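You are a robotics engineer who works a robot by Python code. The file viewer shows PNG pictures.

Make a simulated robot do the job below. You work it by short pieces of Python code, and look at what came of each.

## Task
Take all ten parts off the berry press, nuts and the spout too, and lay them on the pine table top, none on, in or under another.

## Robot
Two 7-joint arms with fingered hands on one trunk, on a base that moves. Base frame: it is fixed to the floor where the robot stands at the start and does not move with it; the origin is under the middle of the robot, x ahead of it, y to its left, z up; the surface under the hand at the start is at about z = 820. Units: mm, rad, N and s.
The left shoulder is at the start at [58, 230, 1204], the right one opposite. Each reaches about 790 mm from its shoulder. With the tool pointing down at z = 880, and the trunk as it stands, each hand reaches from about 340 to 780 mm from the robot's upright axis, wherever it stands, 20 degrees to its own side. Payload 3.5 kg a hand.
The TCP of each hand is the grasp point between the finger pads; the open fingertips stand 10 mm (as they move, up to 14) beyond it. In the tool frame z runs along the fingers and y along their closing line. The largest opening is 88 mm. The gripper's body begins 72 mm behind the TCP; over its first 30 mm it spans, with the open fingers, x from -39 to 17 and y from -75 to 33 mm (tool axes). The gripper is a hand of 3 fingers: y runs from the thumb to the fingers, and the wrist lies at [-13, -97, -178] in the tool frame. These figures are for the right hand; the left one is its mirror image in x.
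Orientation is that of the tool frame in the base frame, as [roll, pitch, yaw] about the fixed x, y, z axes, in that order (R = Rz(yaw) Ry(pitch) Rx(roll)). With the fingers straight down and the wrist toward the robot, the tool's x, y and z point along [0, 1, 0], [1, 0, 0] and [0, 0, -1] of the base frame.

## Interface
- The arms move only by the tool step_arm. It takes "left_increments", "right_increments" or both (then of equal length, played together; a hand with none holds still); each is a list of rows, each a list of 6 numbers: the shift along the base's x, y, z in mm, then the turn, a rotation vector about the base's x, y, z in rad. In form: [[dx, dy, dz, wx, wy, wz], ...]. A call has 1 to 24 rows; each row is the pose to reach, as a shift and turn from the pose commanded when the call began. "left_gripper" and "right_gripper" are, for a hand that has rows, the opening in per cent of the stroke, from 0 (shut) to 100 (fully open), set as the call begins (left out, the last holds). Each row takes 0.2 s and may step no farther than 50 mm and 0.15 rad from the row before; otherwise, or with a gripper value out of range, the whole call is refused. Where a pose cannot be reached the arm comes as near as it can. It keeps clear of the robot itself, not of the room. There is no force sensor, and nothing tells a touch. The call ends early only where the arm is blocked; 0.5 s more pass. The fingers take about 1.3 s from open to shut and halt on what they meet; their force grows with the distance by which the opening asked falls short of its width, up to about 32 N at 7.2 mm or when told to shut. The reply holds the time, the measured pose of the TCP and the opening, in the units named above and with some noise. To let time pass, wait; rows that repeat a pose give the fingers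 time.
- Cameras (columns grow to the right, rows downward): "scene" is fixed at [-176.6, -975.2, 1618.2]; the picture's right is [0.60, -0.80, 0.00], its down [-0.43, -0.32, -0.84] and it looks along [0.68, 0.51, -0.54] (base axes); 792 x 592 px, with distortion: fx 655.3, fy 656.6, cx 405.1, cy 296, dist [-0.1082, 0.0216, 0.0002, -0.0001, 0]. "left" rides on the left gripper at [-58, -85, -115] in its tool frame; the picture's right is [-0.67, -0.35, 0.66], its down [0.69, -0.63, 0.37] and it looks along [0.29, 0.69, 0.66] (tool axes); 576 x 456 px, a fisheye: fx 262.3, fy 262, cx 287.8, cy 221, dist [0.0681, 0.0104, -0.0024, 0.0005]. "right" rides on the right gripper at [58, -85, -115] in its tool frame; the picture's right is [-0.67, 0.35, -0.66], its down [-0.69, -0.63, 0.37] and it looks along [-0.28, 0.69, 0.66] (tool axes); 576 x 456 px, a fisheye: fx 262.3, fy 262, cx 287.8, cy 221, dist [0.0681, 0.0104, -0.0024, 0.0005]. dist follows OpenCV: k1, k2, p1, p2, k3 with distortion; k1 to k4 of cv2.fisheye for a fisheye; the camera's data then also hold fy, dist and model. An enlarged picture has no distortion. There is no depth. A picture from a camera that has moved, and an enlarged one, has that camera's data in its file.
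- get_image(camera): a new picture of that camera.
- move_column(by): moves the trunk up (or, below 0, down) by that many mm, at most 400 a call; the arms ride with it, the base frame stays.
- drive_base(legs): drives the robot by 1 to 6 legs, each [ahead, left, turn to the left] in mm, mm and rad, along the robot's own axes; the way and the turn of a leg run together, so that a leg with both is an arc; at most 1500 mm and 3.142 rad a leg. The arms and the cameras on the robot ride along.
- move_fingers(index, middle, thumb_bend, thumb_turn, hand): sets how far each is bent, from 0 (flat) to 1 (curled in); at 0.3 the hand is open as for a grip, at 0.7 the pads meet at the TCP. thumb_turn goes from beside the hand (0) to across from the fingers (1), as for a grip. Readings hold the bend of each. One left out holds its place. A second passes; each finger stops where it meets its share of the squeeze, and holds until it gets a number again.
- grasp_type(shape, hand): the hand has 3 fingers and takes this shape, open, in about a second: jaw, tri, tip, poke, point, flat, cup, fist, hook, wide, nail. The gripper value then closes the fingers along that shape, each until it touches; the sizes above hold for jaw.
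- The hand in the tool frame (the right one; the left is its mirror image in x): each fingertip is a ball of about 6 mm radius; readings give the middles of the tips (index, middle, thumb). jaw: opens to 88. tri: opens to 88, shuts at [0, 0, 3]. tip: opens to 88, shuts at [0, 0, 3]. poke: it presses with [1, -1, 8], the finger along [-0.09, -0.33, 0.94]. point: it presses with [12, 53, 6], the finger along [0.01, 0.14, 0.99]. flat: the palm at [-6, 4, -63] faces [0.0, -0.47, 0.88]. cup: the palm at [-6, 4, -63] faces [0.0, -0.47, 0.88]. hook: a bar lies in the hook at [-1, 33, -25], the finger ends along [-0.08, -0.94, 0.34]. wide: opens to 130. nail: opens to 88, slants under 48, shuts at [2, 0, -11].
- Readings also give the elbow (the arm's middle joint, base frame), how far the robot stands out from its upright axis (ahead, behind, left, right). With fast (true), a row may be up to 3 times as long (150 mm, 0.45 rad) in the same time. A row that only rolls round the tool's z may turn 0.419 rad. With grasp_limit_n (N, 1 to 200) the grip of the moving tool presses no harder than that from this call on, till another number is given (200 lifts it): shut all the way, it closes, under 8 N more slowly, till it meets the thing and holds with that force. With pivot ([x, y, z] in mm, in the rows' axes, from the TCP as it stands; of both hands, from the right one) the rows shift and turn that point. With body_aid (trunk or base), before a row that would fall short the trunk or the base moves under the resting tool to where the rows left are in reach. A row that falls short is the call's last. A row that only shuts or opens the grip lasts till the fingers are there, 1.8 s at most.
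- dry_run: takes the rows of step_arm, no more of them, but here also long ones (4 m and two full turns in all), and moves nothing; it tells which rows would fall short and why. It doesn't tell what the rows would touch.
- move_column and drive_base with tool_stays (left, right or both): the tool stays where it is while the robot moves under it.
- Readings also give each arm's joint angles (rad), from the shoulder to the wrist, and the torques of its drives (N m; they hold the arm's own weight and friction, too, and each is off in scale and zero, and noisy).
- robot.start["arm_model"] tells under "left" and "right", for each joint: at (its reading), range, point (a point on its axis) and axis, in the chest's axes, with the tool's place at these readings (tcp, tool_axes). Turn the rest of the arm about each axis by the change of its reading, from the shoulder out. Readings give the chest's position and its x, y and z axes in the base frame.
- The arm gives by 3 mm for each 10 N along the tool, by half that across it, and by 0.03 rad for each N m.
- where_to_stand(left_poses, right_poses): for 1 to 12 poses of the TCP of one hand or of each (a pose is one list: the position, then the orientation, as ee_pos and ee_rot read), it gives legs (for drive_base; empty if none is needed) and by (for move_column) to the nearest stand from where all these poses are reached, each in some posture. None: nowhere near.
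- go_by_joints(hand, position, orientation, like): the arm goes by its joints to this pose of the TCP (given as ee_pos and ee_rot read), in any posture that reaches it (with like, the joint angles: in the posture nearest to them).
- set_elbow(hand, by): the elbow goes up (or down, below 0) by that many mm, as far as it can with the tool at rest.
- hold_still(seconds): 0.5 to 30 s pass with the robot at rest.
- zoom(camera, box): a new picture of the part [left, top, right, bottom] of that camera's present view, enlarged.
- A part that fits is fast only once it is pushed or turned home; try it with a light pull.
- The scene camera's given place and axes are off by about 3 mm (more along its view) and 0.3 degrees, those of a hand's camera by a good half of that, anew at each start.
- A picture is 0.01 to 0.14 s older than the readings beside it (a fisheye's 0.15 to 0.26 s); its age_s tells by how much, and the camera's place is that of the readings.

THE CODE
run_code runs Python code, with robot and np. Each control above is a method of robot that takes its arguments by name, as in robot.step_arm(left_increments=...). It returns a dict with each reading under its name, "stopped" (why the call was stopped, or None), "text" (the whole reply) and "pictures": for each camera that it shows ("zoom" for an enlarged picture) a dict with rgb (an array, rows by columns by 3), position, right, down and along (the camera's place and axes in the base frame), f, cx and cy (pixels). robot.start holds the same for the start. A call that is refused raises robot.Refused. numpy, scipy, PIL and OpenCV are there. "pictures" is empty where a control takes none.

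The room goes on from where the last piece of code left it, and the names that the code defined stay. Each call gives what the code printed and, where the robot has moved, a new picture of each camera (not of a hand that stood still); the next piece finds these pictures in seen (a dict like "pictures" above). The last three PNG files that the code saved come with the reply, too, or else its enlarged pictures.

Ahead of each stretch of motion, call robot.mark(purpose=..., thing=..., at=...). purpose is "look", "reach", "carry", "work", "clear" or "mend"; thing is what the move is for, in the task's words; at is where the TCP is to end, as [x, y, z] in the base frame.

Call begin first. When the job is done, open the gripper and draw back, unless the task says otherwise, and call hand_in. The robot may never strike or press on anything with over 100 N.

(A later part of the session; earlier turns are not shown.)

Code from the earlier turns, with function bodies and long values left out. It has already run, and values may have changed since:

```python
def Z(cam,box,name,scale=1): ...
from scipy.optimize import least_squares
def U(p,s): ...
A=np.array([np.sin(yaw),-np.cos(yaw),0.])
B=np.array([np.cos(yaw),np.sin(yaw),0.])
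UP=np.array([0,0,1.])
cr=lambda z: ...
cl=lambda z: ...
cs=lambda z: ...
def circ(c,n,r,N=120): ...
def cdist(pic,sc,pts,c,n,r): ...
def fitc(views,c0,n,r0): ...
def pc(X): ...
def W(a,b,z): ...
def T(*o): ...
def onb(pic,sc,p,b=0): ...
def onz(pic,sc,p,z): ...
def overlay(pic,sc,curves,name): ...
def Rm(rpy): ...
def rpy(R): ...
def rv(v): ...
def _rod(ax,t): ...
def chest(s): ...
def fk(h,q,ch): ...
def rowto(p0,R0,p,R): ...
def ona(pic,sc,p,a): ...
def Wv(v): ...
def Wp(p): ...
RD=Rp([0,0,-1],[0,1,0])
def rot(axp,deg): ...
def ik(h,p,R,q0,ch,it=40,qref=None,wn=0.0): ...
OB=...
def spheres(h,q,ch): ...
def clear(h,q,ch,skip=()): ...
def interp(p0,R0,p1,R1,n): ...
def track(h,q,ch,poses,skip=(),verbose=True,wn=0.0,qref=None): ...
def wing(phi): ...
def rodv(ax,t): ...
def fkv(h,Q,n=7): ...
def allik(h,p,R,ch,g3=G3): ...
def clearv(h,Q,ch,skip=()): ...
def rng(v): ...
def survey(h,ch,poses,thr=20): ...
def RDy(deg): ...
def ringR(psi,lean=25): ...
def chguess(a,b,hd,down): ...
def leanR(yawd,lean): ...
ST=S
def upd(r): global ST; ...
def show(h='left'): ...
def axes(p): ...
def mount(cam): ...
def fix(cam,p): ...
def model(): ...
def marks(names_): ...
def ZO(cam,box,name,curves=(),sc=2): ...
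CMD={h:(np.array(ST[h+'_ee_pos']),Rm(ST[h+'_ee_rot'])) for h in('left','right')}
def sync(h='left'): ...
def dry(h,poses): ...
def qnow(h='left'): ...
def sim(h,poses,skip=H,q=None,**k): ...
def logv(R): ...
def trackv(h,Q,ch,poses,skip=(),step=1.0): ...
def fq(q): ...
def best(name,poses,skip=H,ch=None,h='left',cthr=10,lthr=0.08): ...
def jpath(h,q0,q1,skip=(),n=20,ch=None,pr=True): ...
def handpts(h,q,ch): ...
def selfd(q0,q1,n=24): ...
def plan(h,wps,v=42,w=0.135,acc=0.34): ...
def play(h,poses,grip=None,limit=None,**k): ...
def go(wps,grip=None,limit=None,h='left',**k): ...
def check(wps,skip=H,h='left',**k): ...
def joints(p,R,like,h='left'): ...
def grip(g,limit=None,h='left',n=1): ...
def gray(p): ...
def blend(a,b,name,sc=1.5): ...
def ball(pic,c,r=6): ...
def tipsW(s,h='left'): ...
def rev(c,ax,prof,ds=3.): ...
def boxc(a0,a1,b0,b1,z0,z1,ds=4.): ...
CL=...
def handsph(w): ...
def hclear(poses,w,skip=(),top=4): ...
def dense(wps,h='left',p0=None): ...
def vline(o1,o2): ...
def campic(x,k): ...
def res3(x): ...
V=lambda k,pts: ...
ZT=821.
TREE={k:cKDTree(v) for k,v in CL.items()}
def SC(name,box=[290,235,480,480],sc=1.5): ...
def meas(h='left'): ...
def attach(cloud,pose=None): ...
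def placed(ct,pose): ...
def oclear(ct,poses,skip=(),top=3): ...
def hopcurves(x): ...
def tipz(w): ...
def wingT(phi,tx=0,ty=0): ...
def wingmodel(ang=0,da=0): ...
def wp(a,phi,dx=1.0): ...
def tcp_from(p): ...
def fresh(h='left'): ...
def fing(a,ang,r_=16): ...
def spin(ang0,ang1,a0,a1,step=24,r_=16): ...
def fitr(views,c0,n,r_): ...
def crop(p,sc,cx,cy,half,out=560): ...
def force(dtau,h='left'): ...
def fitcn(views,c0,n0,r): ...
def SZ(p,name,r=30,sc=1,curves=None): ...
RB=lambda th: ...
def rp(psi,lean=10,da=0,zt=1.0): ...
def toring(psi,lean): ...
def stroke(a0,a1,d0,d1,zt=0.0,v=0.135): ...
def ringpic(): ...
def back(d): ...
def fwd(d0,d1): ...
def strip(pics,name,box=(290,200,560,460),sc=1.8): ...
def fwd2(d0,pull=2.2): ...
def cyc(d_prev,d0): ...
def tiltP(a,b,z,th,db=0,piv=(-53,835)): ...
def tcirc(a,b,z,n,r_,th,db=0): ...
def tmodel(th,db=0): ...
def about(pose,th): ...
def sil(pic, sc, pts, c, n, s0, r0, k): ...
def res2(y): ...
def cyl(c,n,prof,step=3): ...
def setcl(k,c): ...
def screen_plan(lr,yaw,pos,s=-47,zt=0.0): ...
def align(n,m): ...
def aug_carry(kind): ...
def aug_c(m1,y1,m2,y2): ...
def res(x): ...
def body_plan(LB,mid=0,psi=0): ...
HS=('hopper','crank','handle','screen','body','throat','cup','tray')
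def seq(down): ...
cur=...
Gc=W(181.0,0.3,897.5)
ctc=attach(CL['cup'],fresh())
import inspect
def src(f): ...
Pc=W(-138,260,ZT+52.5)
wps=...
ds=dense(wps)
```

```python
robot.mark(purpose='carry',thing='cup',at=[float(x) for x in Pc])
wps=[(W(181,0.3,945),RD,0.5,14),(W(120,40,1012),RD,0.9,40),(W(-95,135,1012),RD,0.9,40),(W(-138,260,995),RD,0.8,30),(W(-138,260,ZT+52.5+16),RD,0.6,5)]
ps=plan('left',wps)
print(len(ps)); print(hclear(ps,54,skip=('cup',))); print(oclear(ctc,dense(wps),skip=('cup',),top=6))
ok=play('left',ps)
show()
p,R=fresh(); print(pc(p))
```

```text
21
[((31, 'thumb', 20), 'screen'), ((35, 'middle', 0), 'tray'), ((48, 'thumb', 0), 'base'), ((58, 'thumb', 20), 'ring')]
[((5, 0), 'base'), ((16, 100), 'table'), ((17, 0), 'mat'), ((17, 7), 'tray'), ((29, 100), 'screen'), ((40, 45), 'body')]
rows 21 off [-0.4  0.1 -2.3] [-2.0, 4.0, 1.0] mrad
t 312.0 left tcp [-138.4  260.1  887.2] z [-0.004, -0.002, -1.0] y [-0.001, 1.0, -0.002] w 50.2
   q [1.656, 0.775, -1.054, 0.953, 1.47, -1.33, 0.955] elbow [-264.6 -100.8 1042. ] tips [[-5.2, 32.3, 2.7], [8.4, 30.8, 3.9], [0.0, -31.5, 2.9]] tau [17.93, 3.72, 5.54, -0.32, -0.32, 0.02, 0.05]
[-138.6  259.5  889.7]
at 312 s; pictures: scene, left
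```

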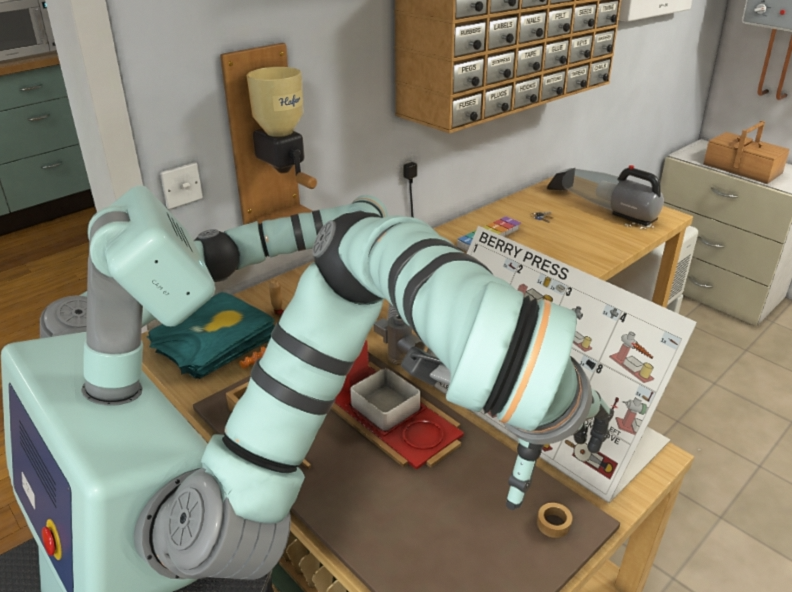

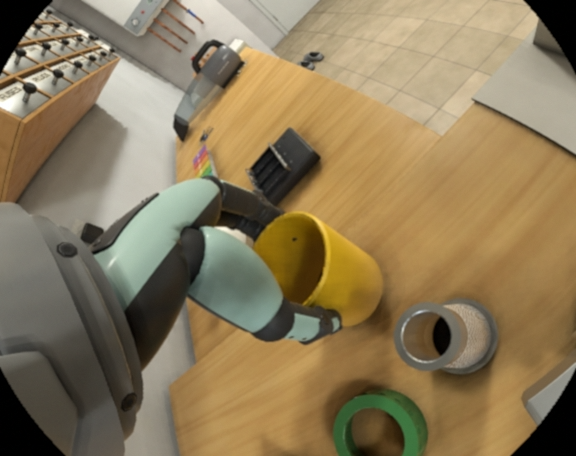

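```python
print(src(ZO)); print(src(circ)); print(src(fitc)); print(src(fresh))
c=placed(ctc,(p,R)); print(c.min(0),c.max(0))
cc=(c.min(0)+c.max(0))/2
top=c[:,2].max(); bot=c[:,2].min()
cv=[circ(W(cc[0],cc[1],top),UP,30),circ(W(cc[0],cc[1],bot),UP,30),circ(W(cc[0],cc[1],ZT),UP,30)]
pz=ZO('left',[230,180,420,360],'a.png',cv,1)
```

```text
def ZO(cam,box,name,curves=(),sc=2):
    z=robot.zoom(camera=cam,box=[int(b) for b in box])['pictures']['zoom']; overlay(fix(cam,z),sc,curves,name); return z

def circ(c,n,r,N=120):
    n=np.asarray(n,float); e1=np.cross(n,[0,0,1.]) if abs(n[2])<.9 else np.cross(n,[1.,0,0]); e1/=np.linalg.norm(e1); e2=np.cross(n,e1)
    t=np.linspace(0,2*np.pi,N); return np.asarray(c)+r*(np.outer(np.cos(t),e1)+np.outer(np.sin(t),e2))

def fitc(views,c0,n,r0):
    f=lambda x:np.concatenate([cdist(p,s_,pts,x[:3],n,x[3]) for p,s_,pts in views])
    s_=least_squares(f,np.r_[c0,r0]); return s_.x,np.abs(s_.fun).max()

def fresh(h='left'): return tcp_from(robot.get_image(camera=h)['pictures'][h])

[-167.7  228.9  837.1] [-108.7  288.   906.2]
at 312 s; pictures: a.png
```

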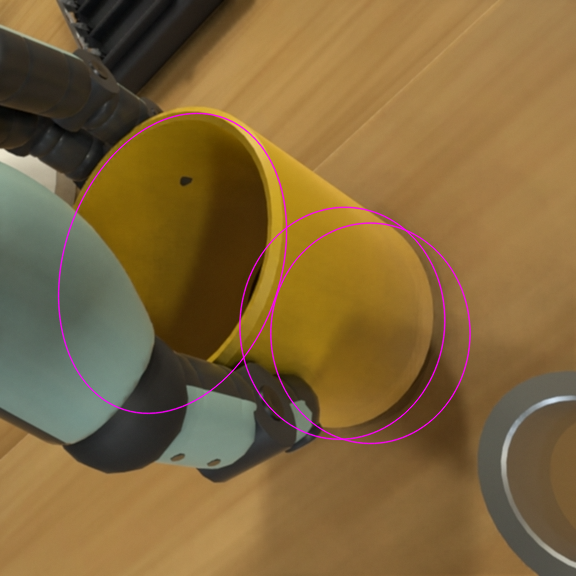

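```python
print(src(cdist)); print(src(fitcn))
c0=CL['cup']; 
for z0 in (847,860,880,900,915):
    m=abs(c0[:,2]-z0)<3
    if m.any(): print(z0,np.hypot(c0[m,0]-c0[:,0].mean(),c0[m,1]-c0[:,1].mean()).max())
pzf=fix('left',pz)
rim=[(78,200),(110,152),(160,113),(200,107),(240,122),(268,155),(283,200),(286,245),(280,290),(262,330),(243,358)]
bo=[(395,222),(420,255),(432,295),(430,345),(410,385),(375,412),(335,427)]
def res(x,rr,rb):
    n=UP+x[3]*A+x[4]*B; n/=np.linalg.norm(n); ct=W(*x[:3])
    return np.r_[cdist(pzf,1,rim,ct,n,rr),cdist(pzf,1,bo,ct-70*n,rb)]
for rr,rb in((29.5,29.5),(29,29),(28,28),(29,27)):
    s=least_squares(res,[-138,260,906,0,0],args=(rr,rb)); print(rr,rb,np.round(s.x,2),np.abs(s.fun).max())
```

```text
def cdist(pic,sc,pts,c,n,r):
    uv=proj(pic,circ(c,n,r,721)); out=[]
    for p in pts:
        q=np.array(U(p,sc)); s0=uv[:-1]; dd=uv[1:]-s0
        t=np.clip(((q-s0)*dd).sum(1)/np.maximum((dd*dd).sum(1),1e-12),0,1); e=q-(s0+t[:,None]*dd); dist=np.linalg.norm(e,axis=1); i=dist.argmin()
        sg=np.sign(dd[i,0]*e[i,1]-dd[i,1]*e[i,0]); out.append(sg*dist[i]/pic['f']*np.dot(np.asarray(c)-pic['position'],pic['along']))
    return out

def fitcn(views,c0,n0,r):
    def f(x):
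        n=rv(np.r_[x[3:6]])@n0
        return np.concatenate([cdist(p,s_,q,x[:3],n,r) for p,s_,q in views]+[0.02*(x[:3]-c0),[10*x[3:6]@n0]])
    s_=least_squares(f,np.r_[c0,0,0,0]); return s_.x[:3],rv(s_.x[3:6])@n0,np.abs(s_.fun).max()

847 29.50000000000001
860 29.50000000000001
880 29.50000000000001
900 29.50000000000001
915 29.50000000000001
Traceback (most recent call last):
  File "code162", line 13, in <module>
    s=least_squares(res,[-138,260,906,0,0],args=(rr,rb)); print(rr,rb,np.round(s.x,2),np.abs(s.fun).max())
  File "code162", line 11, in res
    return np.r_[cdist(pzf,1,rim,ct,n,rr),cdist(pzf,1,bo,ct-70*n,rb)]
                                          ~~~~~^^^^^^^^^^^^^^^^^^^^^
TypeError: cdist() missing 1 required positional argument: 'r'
at 312 s; pictures: none, as the robot has not moved
```

```python
def res(x,rr,rb):
    n=UP+x[3]*A+x[4]*B; n/=np.linalg.norm(n); ct=W(*x[:3])
    return np.r_[cdist(pzf,1,rim,ct,n,rr),cdist(pzf,1,bo,ct-70*n,n,rb)]
for rr,rb in((29.5,29.5),(29,29),(28,28),(29,27)):
    s=least_squares(res,[-138,260,906,0,0],args=(rr,rb)); print(rr,rb,np.round(s.x,2),np.abs(s.fun).max())
```

```text
29.5 29.5 [-137.3  258.7  906.8    0.    -0.1] 0.5441345423612937
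29 29 [-136.4  257.5  908.3    0.    -0.1] 0.6259863801652613
28 28 [-134.6  255.1  911.3    0.    -0.1] 0.8784184787564628
29 27 [-135.7  255.7  910.4    0.    -0. ] 1.4141728116451973
at 312 s; pictures: none, as the robot has not moved
```

```python
s=least_squares(res,[-138,260,906,0,0],args=(29.5,29.5)); x=s.x; print([round(float(v),3) for v in x])
n=UP+x[3]*A+x[4]*B; n/=np.linalg.norm(n); cb=W(*x[:3])-70*n
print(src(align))
Rc=align(n,UP)
bt=R.T@(cb-p)   # bottom centre in tool frame
Rn=Rc@CMD['left'][1]
pn=W(-138,260,ZT-0.7)-(Rc@R)@bt
print(pc(cb),pc(pn),np.degrees(np.arccos(n@UP)))
```

```text
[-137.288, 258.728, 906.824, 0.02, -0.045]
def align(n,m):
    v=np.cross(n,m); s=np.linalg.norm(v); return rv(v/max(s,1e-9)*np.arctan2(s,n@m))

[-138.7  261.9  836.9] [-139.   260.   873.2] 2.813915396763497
at 312 s; pictures: none, as the robot has not moved
```

```python
ok=go([(pn,Rn,0.3,3)])
show()
p,R=fresh(); print(pc(p), pc(p+R@bt))
cv=[circ(W(-138,260,ZT),UP,29.5),circ(W(-138,260,ZT+70),UP,29.5)]
pz=ZO('left',[230,180,420,360],'a.png',cv,1)
```

```text
rows 3 off [0.3 0.6 0.2] [-3.0, 4.0, 1.0] mrad
t 313.0 left tcp [-138.6  260.6  873.4] z [0.016, -0.048, -0.999] y [-0.001, 0.999, -0.048] w 49.8
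   q [1.648, 0.742, -1.042, 0.878, 1.506, -1.33, 0.902] elbow [-260.5 -100.3 1037.7] tips [[-5.2, 32.3, 2.7], [8.4, 30.8, 3.9], [0.0, -31.5, 2.9]] tau [17.31, 4.47, 5.07, -0.1, -0.35, 0.01, 0.12]
[-138.6  259.8  874.9] [-137.7  259.8  822.1]
at 313 s; pictures: scene, left, a.png
```

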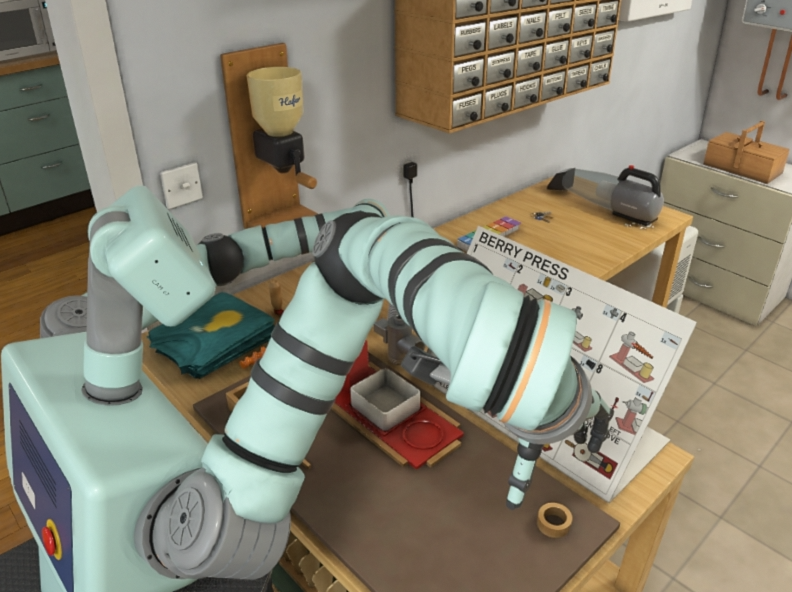

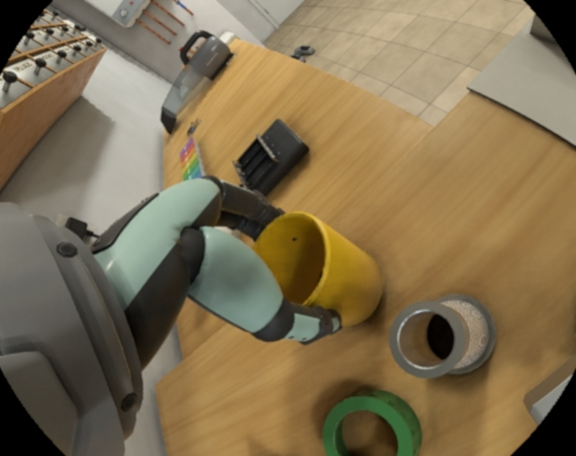

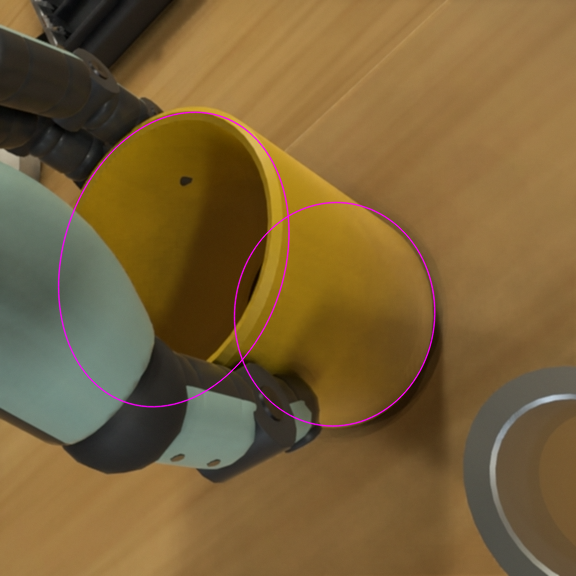

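```python
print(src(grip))
pn2=pn-1.5*UP
ok=play('left',[(pn2,Rn)])
robot.mark(purpose='clear',thing='cup',at=[float(x) for x in W(-138,258,960)])
ok=play('left',[(pn2,Rn)]*3,grip=86)
show()
setcl_src=src(setcl); print(setcl_src)
cv=[circ(W(-138,260,ZT),UP,29.5),circ(W(-138,260,ZT+70),UP,29.5)]
pz=ZO('left',[200,150,440,390],'a.png',cv,1)
```

```text
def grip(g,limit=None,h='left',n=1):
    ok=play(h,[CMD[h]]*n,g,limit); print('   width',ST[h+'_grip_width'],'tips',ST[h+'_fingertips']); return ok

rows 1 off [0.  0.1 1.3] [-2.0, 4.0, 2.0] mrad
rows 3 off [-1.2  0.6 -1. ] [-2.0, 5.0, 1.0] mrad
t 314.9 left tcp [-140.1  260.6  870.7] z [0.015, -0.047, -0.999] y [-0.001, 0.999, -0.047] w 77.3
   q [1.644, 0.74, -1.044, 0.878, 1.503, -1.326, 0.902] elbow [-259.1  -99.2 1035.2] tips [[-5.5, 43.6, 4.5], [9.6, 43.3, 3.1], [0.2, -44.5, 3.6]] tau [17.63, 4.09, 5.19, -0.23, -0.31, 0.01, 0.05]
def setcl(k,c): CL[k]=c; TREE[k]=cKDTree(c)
at 315 s; pictures: scene, left, a.png
```

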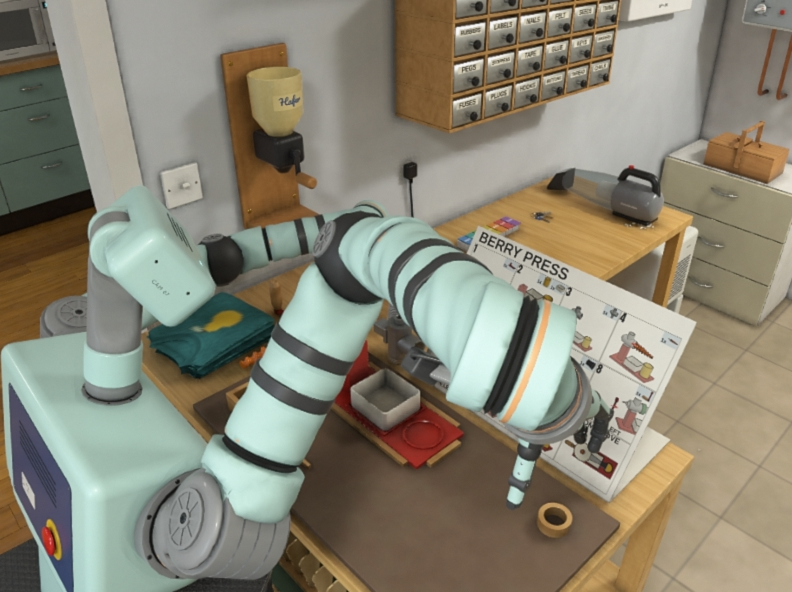

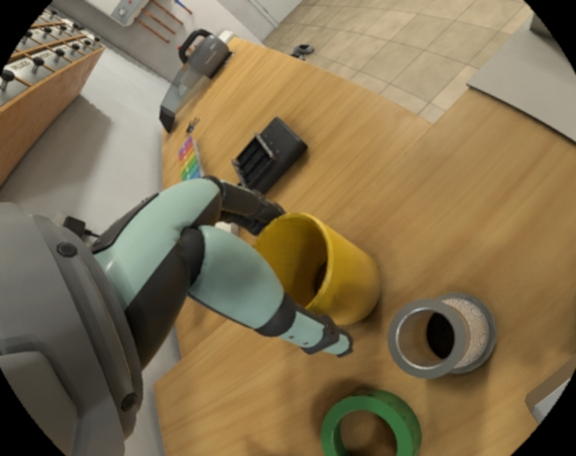

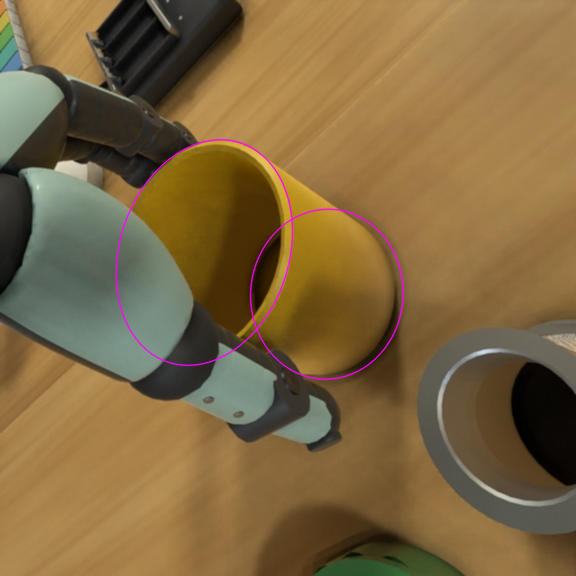

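```python
th=np.linspace(0,2*np.pi,40)
setcl('cup',np.array([[-138+29.5*np.cos(t),260+29.5*np.sin(t),z] for t in th for z in np.linspace(ZT,ZT+70,15)]))
def rect(a0,a1,b0,b1,z): return np.array([W(a,b,z) for a,b in[(a0,b0),(a1,b0),(a1,b1),(a0,b1),(a0,b0)]])
def rectd(a0,a1,b0,b1,z):
    r=rect(a0,a1,b0,b1,z); return np.concatenate([np.linspace(r[i],r[i+1],20) for i in range(4)])
pz=SZ(W(88.5,0,866),'a.png',r=60,sc=1,curves=[rectd(43,134,-40,40,886),rectd(43,134,-40,40,846)])
```

```text
at 315 s; pictures: a.png
```

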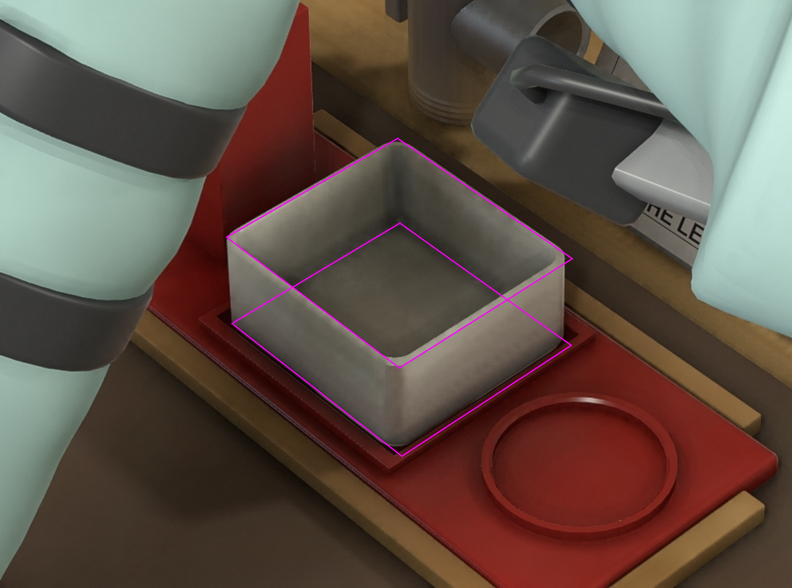

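```python
Gt=W(87.5,0,872)
wps=[(W(-138,257,935),Rn,0.6,12),(W(-125,215,990),RD,0.9,40),(W(40,30,990),RD,1,40),(W(87.5,0,925),RD,0.8,5)]
r=check(wps,HS); print(hclear(dense(wps),77,top=5))
ps=plan('left',wps)
k=[i for i,(p_,R_) in enumerate(ps) if pc(p_)[2]>930][0]; print(k,len(ps))
```

```text
rows 15 e 0 lim 0.59 vmax 0.10 (60, 'fore', 'millcrank') [2.0 0.7 -1.3 1.9 1.7 -1.9 2.3] | every row is in reach
[((7, 'thumb', 0), 'cup'), ((28, 'thumb', 0), 'screen'), ((29, 'thumb', 75), 'tray'), ((37, 'thumb', 65), 'base'), ((44, 'thumb', 0), 'ring')]
3 15
at 315 s; pictures: scene
```

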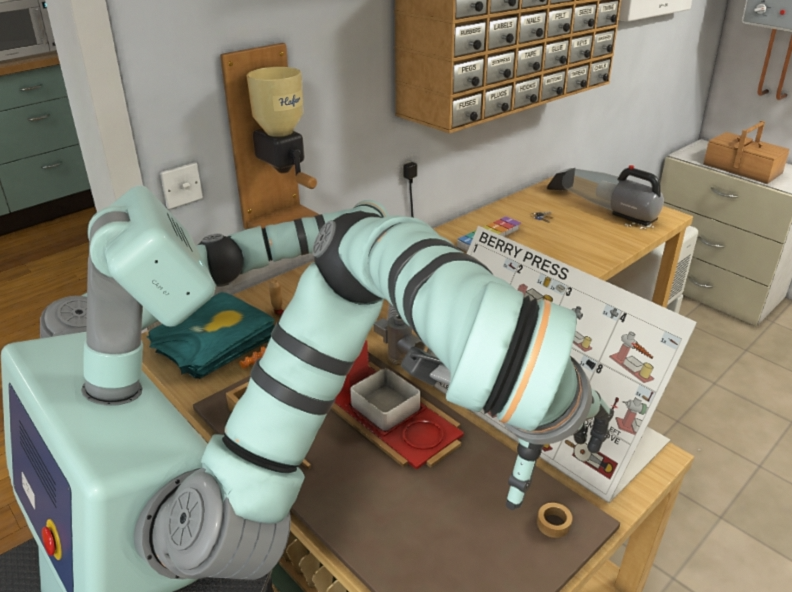

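```python
robot.mark(purpose='reach',thing='tray',at=[float(x) for x in Gt])
ok=play('left',ps)
r=upd(robot.grasp_type(shape='wide',hand='left')); print(r['text'][:300])
show()
p,R=fresh(); print(pc(p))
pz=ZO('left',[150,110,470,430],'a.png',[rectd(42.5,132.5,-40,40,886),rectd(42.5,132.5,-40,40,846)],1)
```

```text
rows 15 off [-0.2  1.6 -0.2] [-6.0, -0.0, 3.0] mrad
time: 319.6
left_ee_pos: [478.0, -435.7, 924.9]
left_ee_rot: [-3.136, 0.002, 1.399]
left_grip_width: 128.8
left_shape: wide
left_bend: [0.13, 0.16, 0.0, 1.0]
left_fingertips: [[-4.9, 70.1, -12.0], [9.9, 70.8, -11.4], [0.8, -70.0, -11.8]]
left_joint angles: [2.018, 0.691, -1.363, 1.941, 1.766, -1.895
t 319.6 left tcp [ 87.3   1.6 924.9] z [0.002, -0.006, -1.0] y [-0.003, 1.0, -0.006] w 128.8
   q [2.018, 0.691, -1.363, 1.941, 1.766, -1.895, 2.327] elbow [-211.8  -97.7 1128.5] tips [[-4.9, 70.1, -12.0], [9.9, 70.8, -11.4], [0.8, -70.0, -11.8]] tau [13.68, 2.68, 6.55, -2.25, -0.59, -0.36, 0.05]
[ 88.7  -0.1 924.8]
at 320 s; pictures: scene, left, a.png
```

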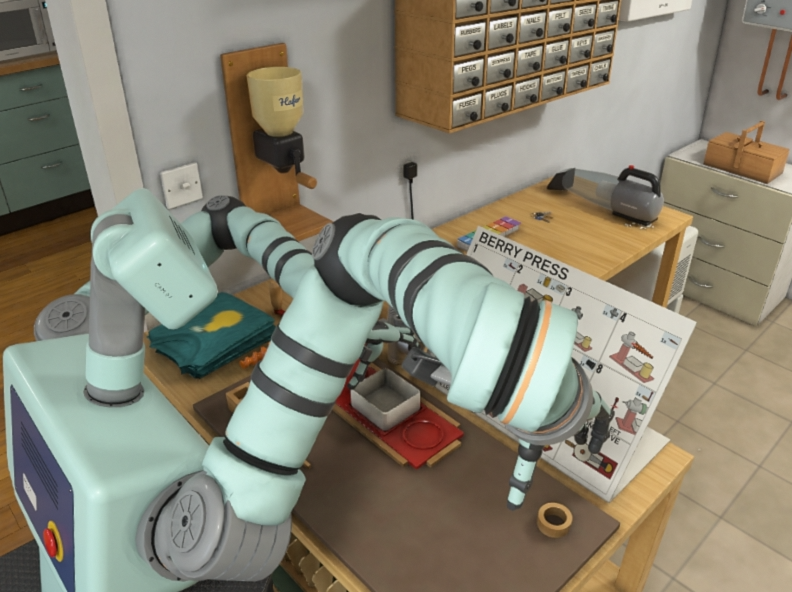

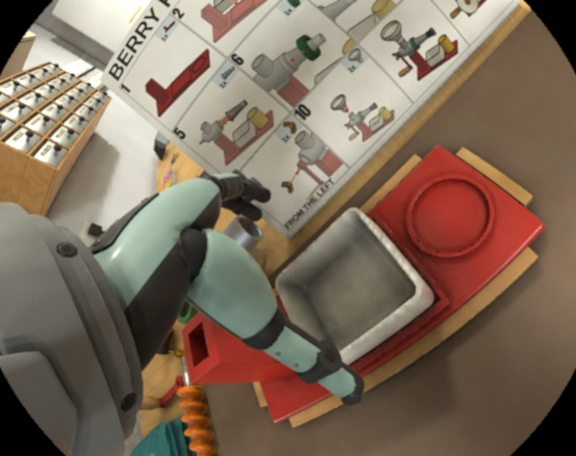

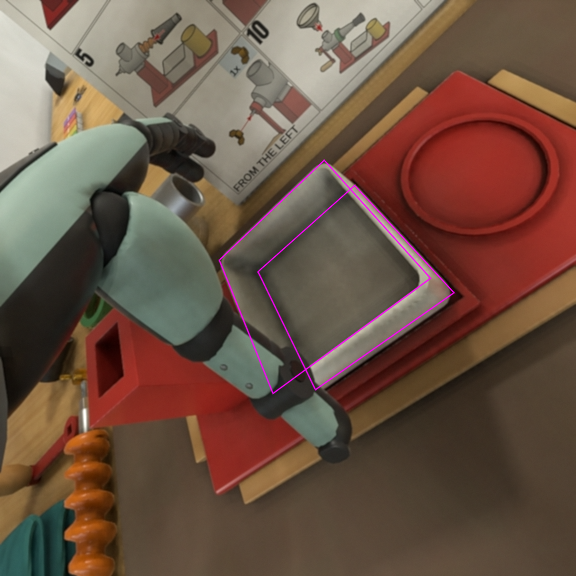

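```python
Gt=W(87,0,871.5)
ok=go([(Gt,RD,0.5,3)],grip=80)
show()
ok=grip(0,limit=14)
show()
p,R=fresh(); print(pc(p))
pz=ZO('left',[150,110,470,430],'a.png',[rectd(42.5,132.5,-40,40,886),rectd(42.5,132.5,-40,40,846)],1)
```

```text
rows 4 off [ 0.3  1.1 -0.9] [-6.0, -2.0, 1.0] mrad
t 320.9 left tcp [ 87.3   1.1 870.6] z [0.002, -0.006, -1.0] y [-0.001, 1.0, -0.006] w 106.9
   q [1.888, 0.649, -1.408, 1.953, 1.606, -1.866, 2.356] elbow [-212.1  -90.1 1090.7] tips [[-5.2, 53.1, -0.8], [8.9, 58.6, -0.7], [-0.5, -55.9, -2.5]] tau [13.55, 2.75, 6.52, -1.36, -0.59, -0.26, 0.09]
rows 1 off [-0.4  0.8  0.2] [-4.0, -2.0, 3.0] mrad
   width 86.4 tips [[-4.1, 53.0, 1.0], [9.4, 44.5, 3.2], [-0.8, -54.3, 0.2]]
t 322.0 left tcp [ 86.6   0.8 871.7] z [0.002, -0.004, -1.0] y [-0.003, 1.0, -0.004] w 86.4
   q [1.89, 0.651, -1.407, 1.953, 1.606, -1.868, 2.356] elbow [-214.1  -90.5 1088.5] tips [[-4.1, 53.0, 1.0], [9.4, 44.5, 3.2], [-0.8, -54.3, 0.2]] tau [12.71, 1.43, 5.82, -0.3, 0.14, 0.06, -0.03]
[ 86.6  -0.1 872.3]
at 322 s; pictures: scene, left, a.png
```

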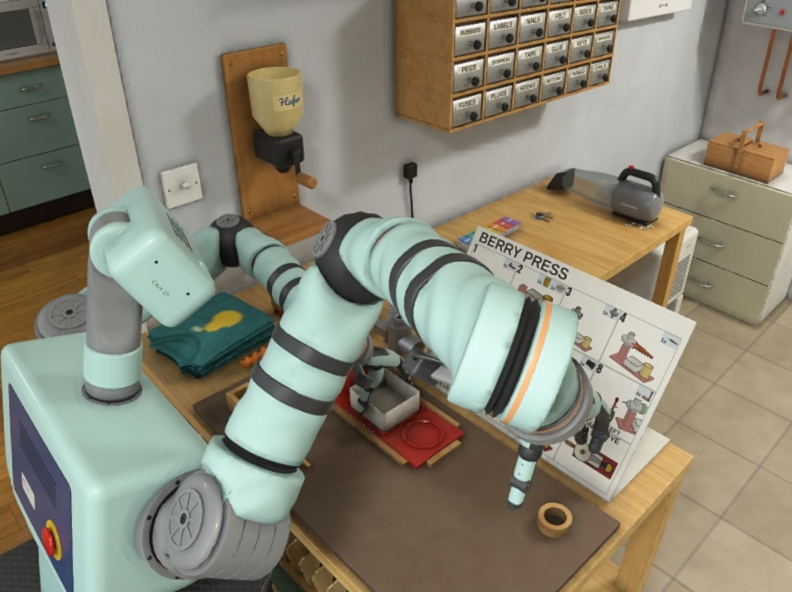

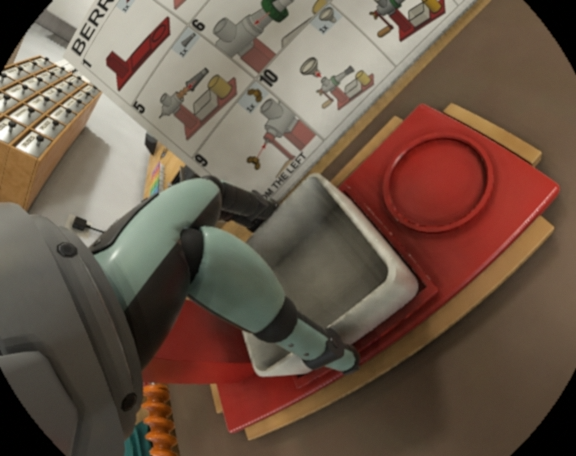

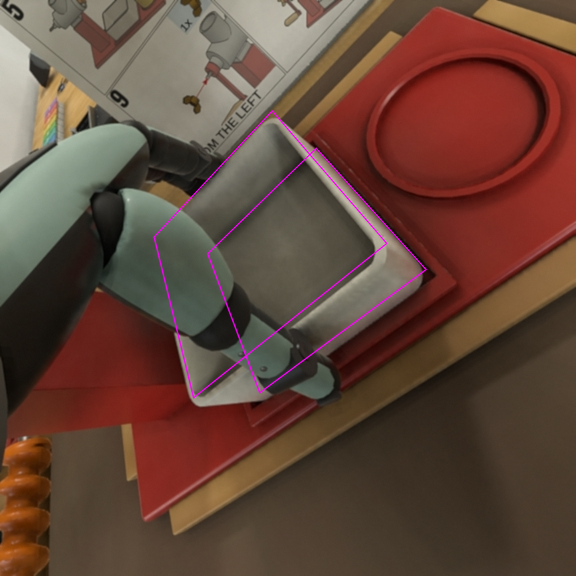

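```python
pz=SZ(W(80,-10,885),'a.png',r=45,sc=1)
Z('left',[250,270,390,410],'b.png')
Z('left',[190,150,310,270],'c.png')
print(ST['left_bend'],ST['left_fingertips'])
```

```text
[0.27, 0.35, 0.35, 0.97] [[-4.1, 53.0, 1.0], [9.4, 44.5, 3.2], [-0.8, -54.3, 0.2]]
at 322 s; pictures: a.png, b.png, c.png
```

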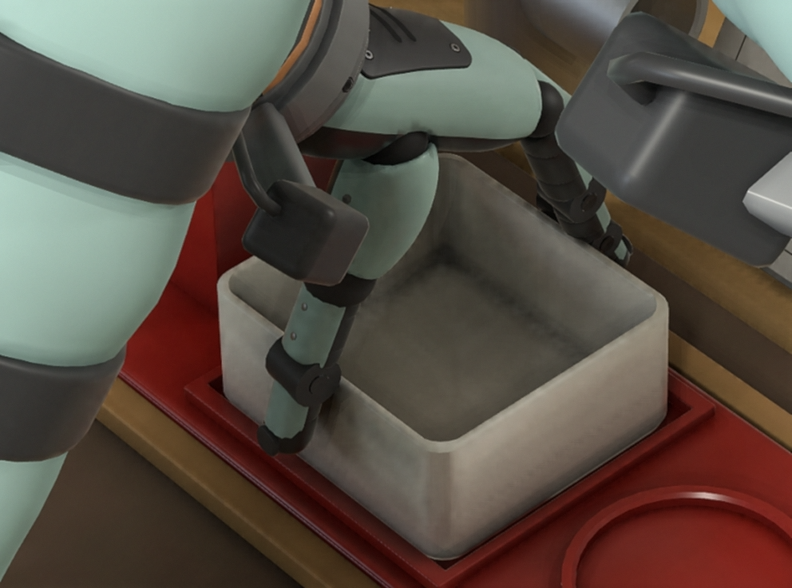

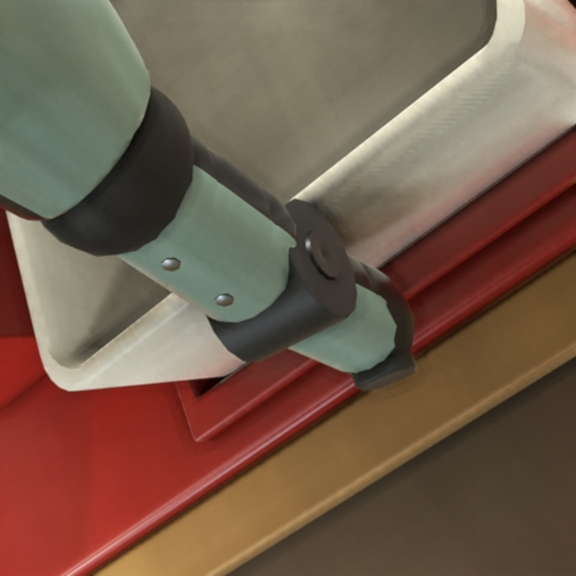

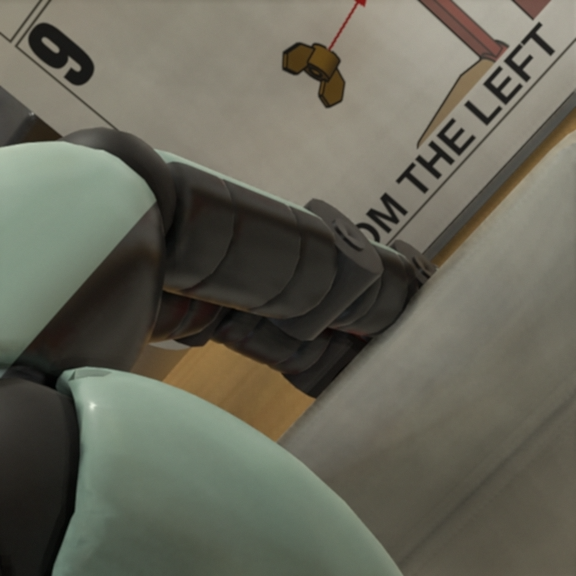

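```python
Pt=W(-22,250,ZT+26)
robot.mark(purpose='carry',thing='tray',at=[float(x) for x in Pt])
z0=robot.zoom(camera='left',box=[230,160,450,380])['pictures']['zoom']['rgb'].copy()
p0_,R0_=fresh()
ok=go([(Gt+13*UP,RD,0.25,3)])
show(); print(ST['left_bend'])
z1=robot.zoom(camera='left',box=[230,160,450,380])['pictures']['zoom']['rgb'].copy()
from PIL import Image
Image.fromarray(np.hstack([z0,z1])).save('a.png')
pz=SZ(W(80,-10,885),'b.png',r=45,sc=1)
```

```text
rows 3 off [-0.1  1.4 -0.6] [-6.0, -2.0, 1.0] mrad
t 323.0 left tcp [ 86.9   1.4 883.9] z [0.002, -0.006, -1.0] y [-0.001, 1.0, -0.006] w 79.4
   q [1.916, 0.661, -1.395, 1.953, 1.646, -1.874, 2.349] elbow [-210.8  -91.8 1098.3] tips [[-6.7, 49.7, 2.4], [9.4, 44.5, 3.2], [-0.7, -51.5, 1.5]] tau [14.27, 2.57, 6.84, -1.98, -0.6, -0.32, 0.04]
[0.3, 0.36, 0.36, 0.97]
at 323 s; pictures: scene, left, a.png, b.png
```

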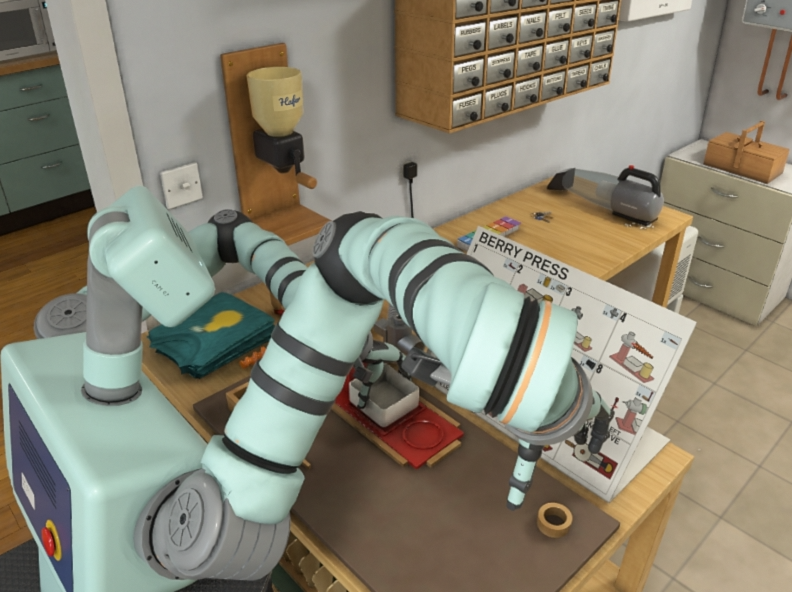

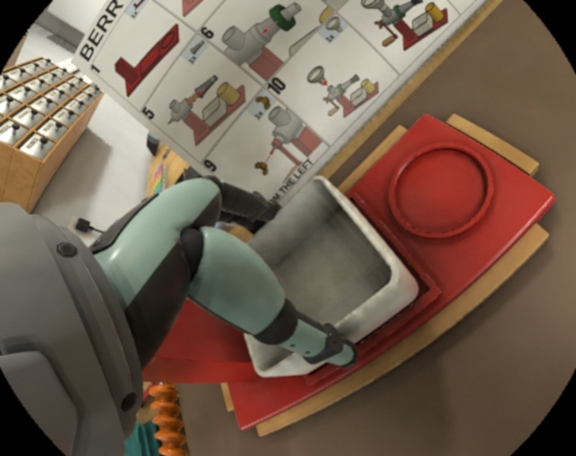

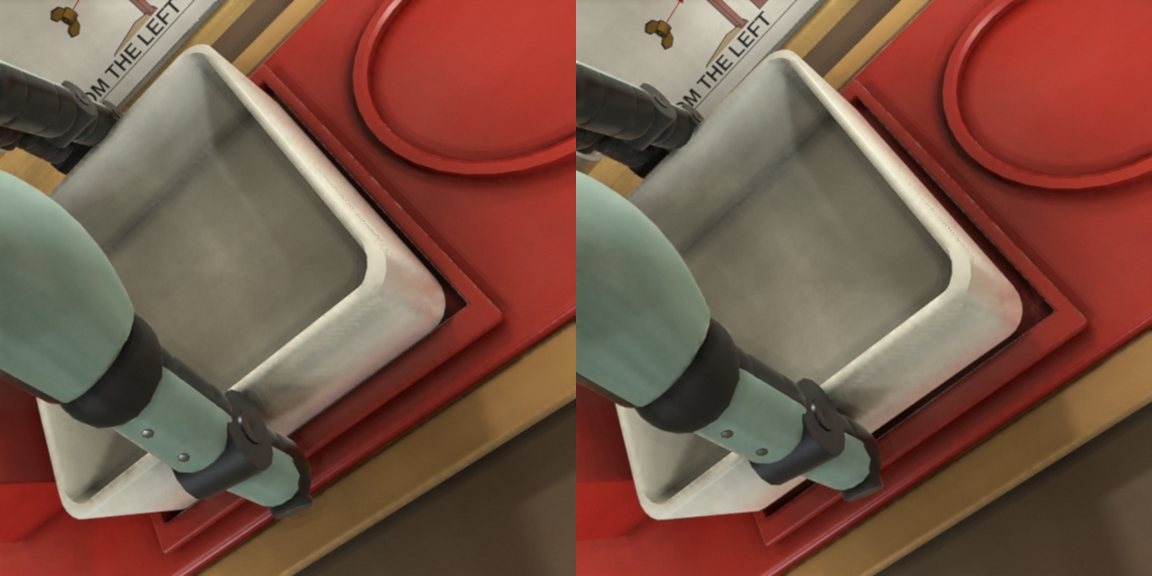

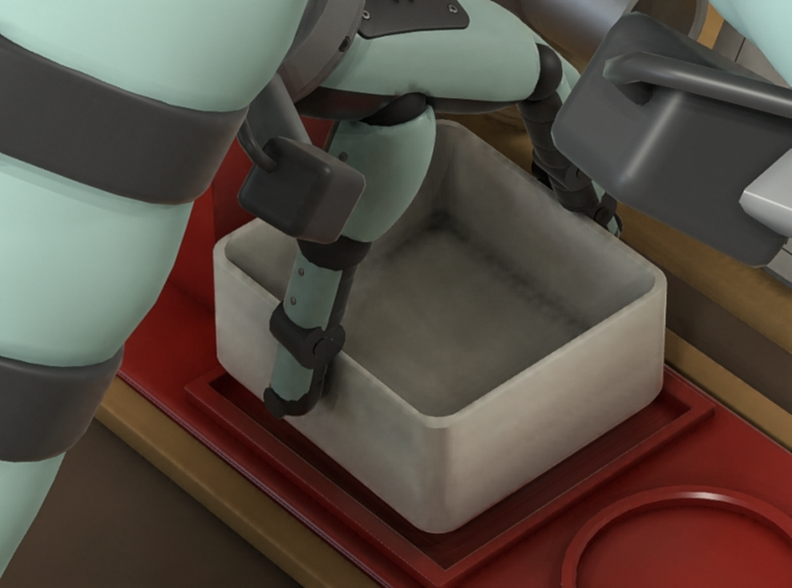

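```python
r=upd(robot.hold_still(seconds=1.5)); show()
z2=robot.zoom(camera='left',box=[230,160,450,380])['pictures']['zoom']['rgb'].copy()
Image.fromarray(np.hstack([z1,z2])).save('a.png')
import cv2
g1=cv2.cvtColor(z1,cv2.COLOR_RGB2GRAY); g2=cv2.cvtColor(z2,cv2.COLOR_RGB2GRAY)
pts=np.float32([[205,55],[385,262],[440,315],[80,510]]).reshape(-1,1,2)
n_,st,_=cv2.calcOpticalFlowPyrLK(g1,g2,pts,None,winSize=(25,25)); print((n_-pts).reshape(-1,2))
g0=cv2.cvtColor(z0,cv2.COLOR_RGB2GRAY); n_,st,_=cv2.calcOpticalFlowPyrLK(g1,g0,pts,None,winSize=(25,25)); print((pts-n_).reshape(-1,2))
```

```text
t 324.5 left tcp [ 87.    1.7 883.6] z [0.002, -0.006, -1.0] y [-0.001, 1.0, -0.006] w 78.8
   q [1.916, 0.66, -1.395, 1.953, 1.644, -1.874, 2.349] elbow [-210.8  -91.8 1098.3] tips [[-4.5, 50.2, 2.1], [8.9, 43.0, 2.9], [-0.7, -51.5, 1.5]] tau [14.09, 2.51, 6.74, -1.66, -0.58, -0.35, 0.08]
[[ 1.3  1.6]
 [ 1.5  3.1]
 [ 0.8  2.8]
 [-0.5  1.7]]
[[9.2 5.8]
 [8.9 5.7]
 [1.3 6.3]
 [2.5 0.6]]
at 325 s; pictures: scene, a.png
```

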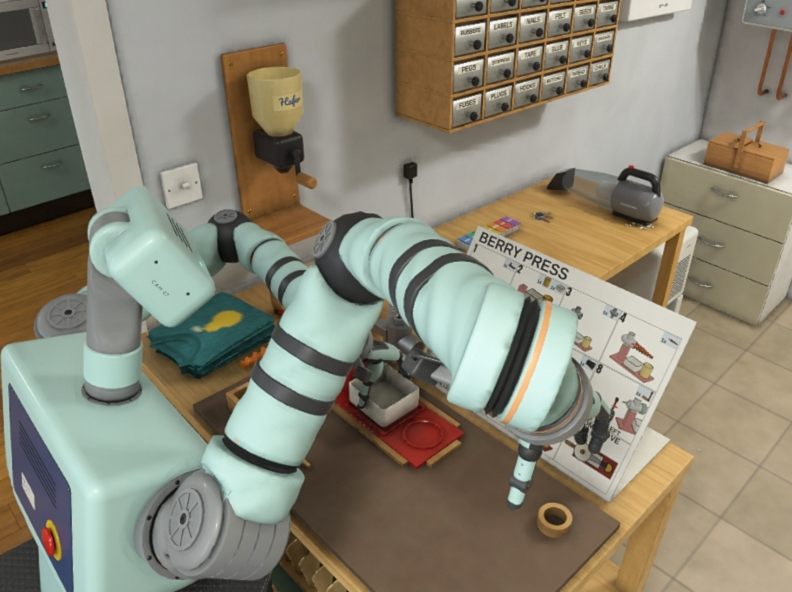

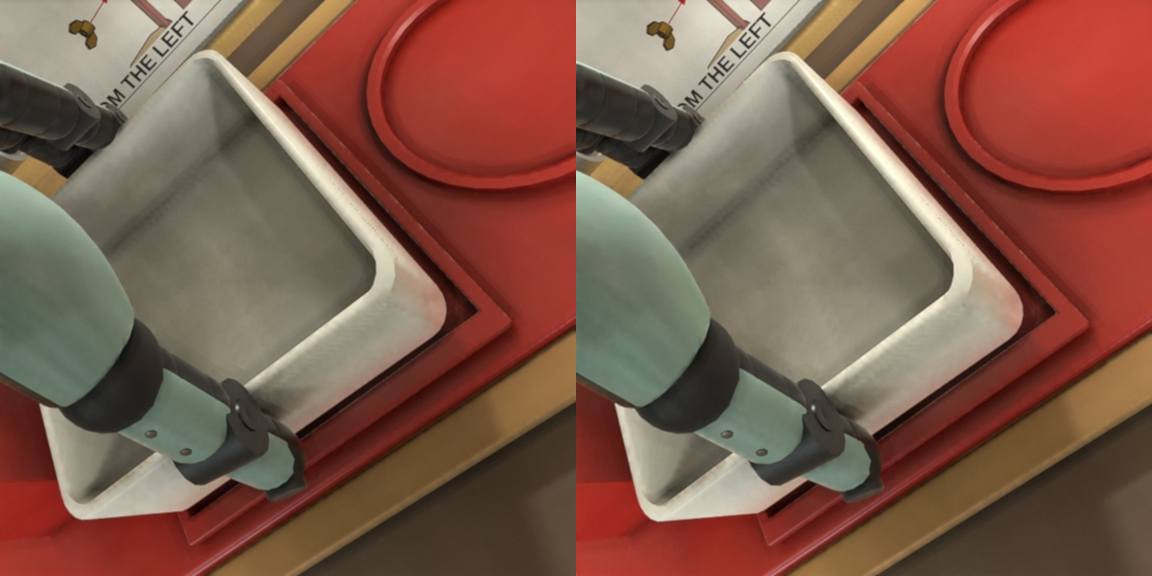

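```python
p,R=fresh()
tr=CL['tray'].copy(); tr[:,0]-=1; tr[:,2]+=10.5
ctt=attach(tr,(p,R))
Pt=W(-24,252,ZT+27.5)
wps=[(W(87,0,985),RD,0.6,30),(W(-26,90,990),RD,0.8,45),(W(-24,252,985),RD,0.8,35),(Pt+15*UP,RD,0.6,5)]
r=check(wps,HS); ds=dense(wps)
print(hclear(ds,85,skip=('tray',),top=5)); ps=plan('left',wps); 
dd=[]; a_=CMD['left']
for x in ps: dd+=interp(a_[0],a_[1],x[0],x[1],5); a_=x
print(oclear(ctt,dd,skip=('tray',),top=7)); print(oclear(ctt,dd[25:],skip=('tray',),top=7))
```

```text
rows 19 e 0 lim 0.57 vmax 0.13 (15, 'cam', 'sheet4') [1.7 0.5 -1.2 0.8 1.4 -1.3 1.1] | every row is in reach
[((15, 'cam', 86), 'sheet4'), ((19, 'cam', 86), 'sheet3'), ((32, 'cam', 81), 'sheet5'), ((33, 'thumb', 86), 'table'), ((35, 'flange', 86), 'screen')]
[((12, 0), 'base'), ((15, 94), 'table'), ((17, 93), 'screen'), ((18, 60), 'sheet5'), ((18, 61), 'sheet4'), ((18, 65), 'sheet3'), ((24, 0), 'mat')]
[((15, 1), 'base'), ((15, 69), 'table'), ((17, 68), 'screen'), ((18, 35), 'sheet5'), ((18, 36), 'sheet4'), ((18, 40), 'sheet3'), ((26, 34), 'sheet6')]
at 325 s; pictures: scene
```

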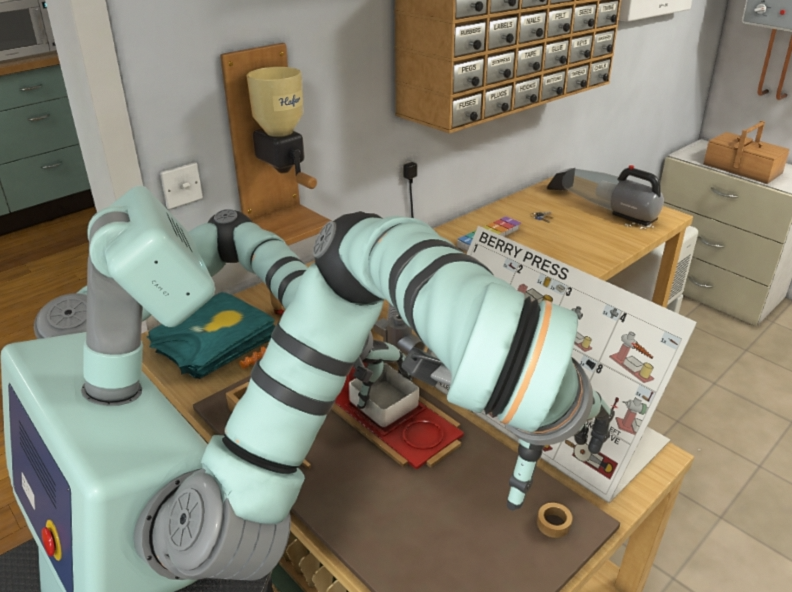

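```python
wps=[(W(88,0,995),RD,0.6,25),(W(-28,85,997),RD,0.8,45),(W(-27,252,988),RD,0.8,35),(Pt+15*UP,RD,0.6,5)]
ok=go(wps); show()
p,R=fresh(); print(pc(p))
c=placed(ctt,(p,R)); print(c.min(0),c.max(0))
a0,b0,zz=c.min(0); a1,b1,z1_=c.max(0)
pz=ZO('left',[200,130,480,410],'a.png',[rectd(a0,a1,b0,b1,z1_),rectd(a0,a1,b0,b1,zz)],1)
```

```text
rows 20 off [-0.9  0.2 -1.5] [-3.0, 2.0, 3.0] mrad
t 329.6 left tcp [-24.9 252.2 862. ] z [-0.002, -0.003, -1.0] y [-0.003, 1.0, -0.003] w 80.3
   q [1.714, 0.545, -1.138, 0.881, 1.381, -1.333, 1.154] elbow [-198.2  -88.8 1035.2] tips [[-4.5, 49.2, 1.9], [9.0, 44.5, 4.1], [0.1, -50.0, 1.1]] tau [18.34, 4.3, 5.29, -0.09, -0.42, -0.07, 0.09]
[-26.3 252.1 864. ]
[-71.4 211.3 836.5] [ 19.8 291.6 877.2]
at 330 s; pictures: scene, left, a.png
```

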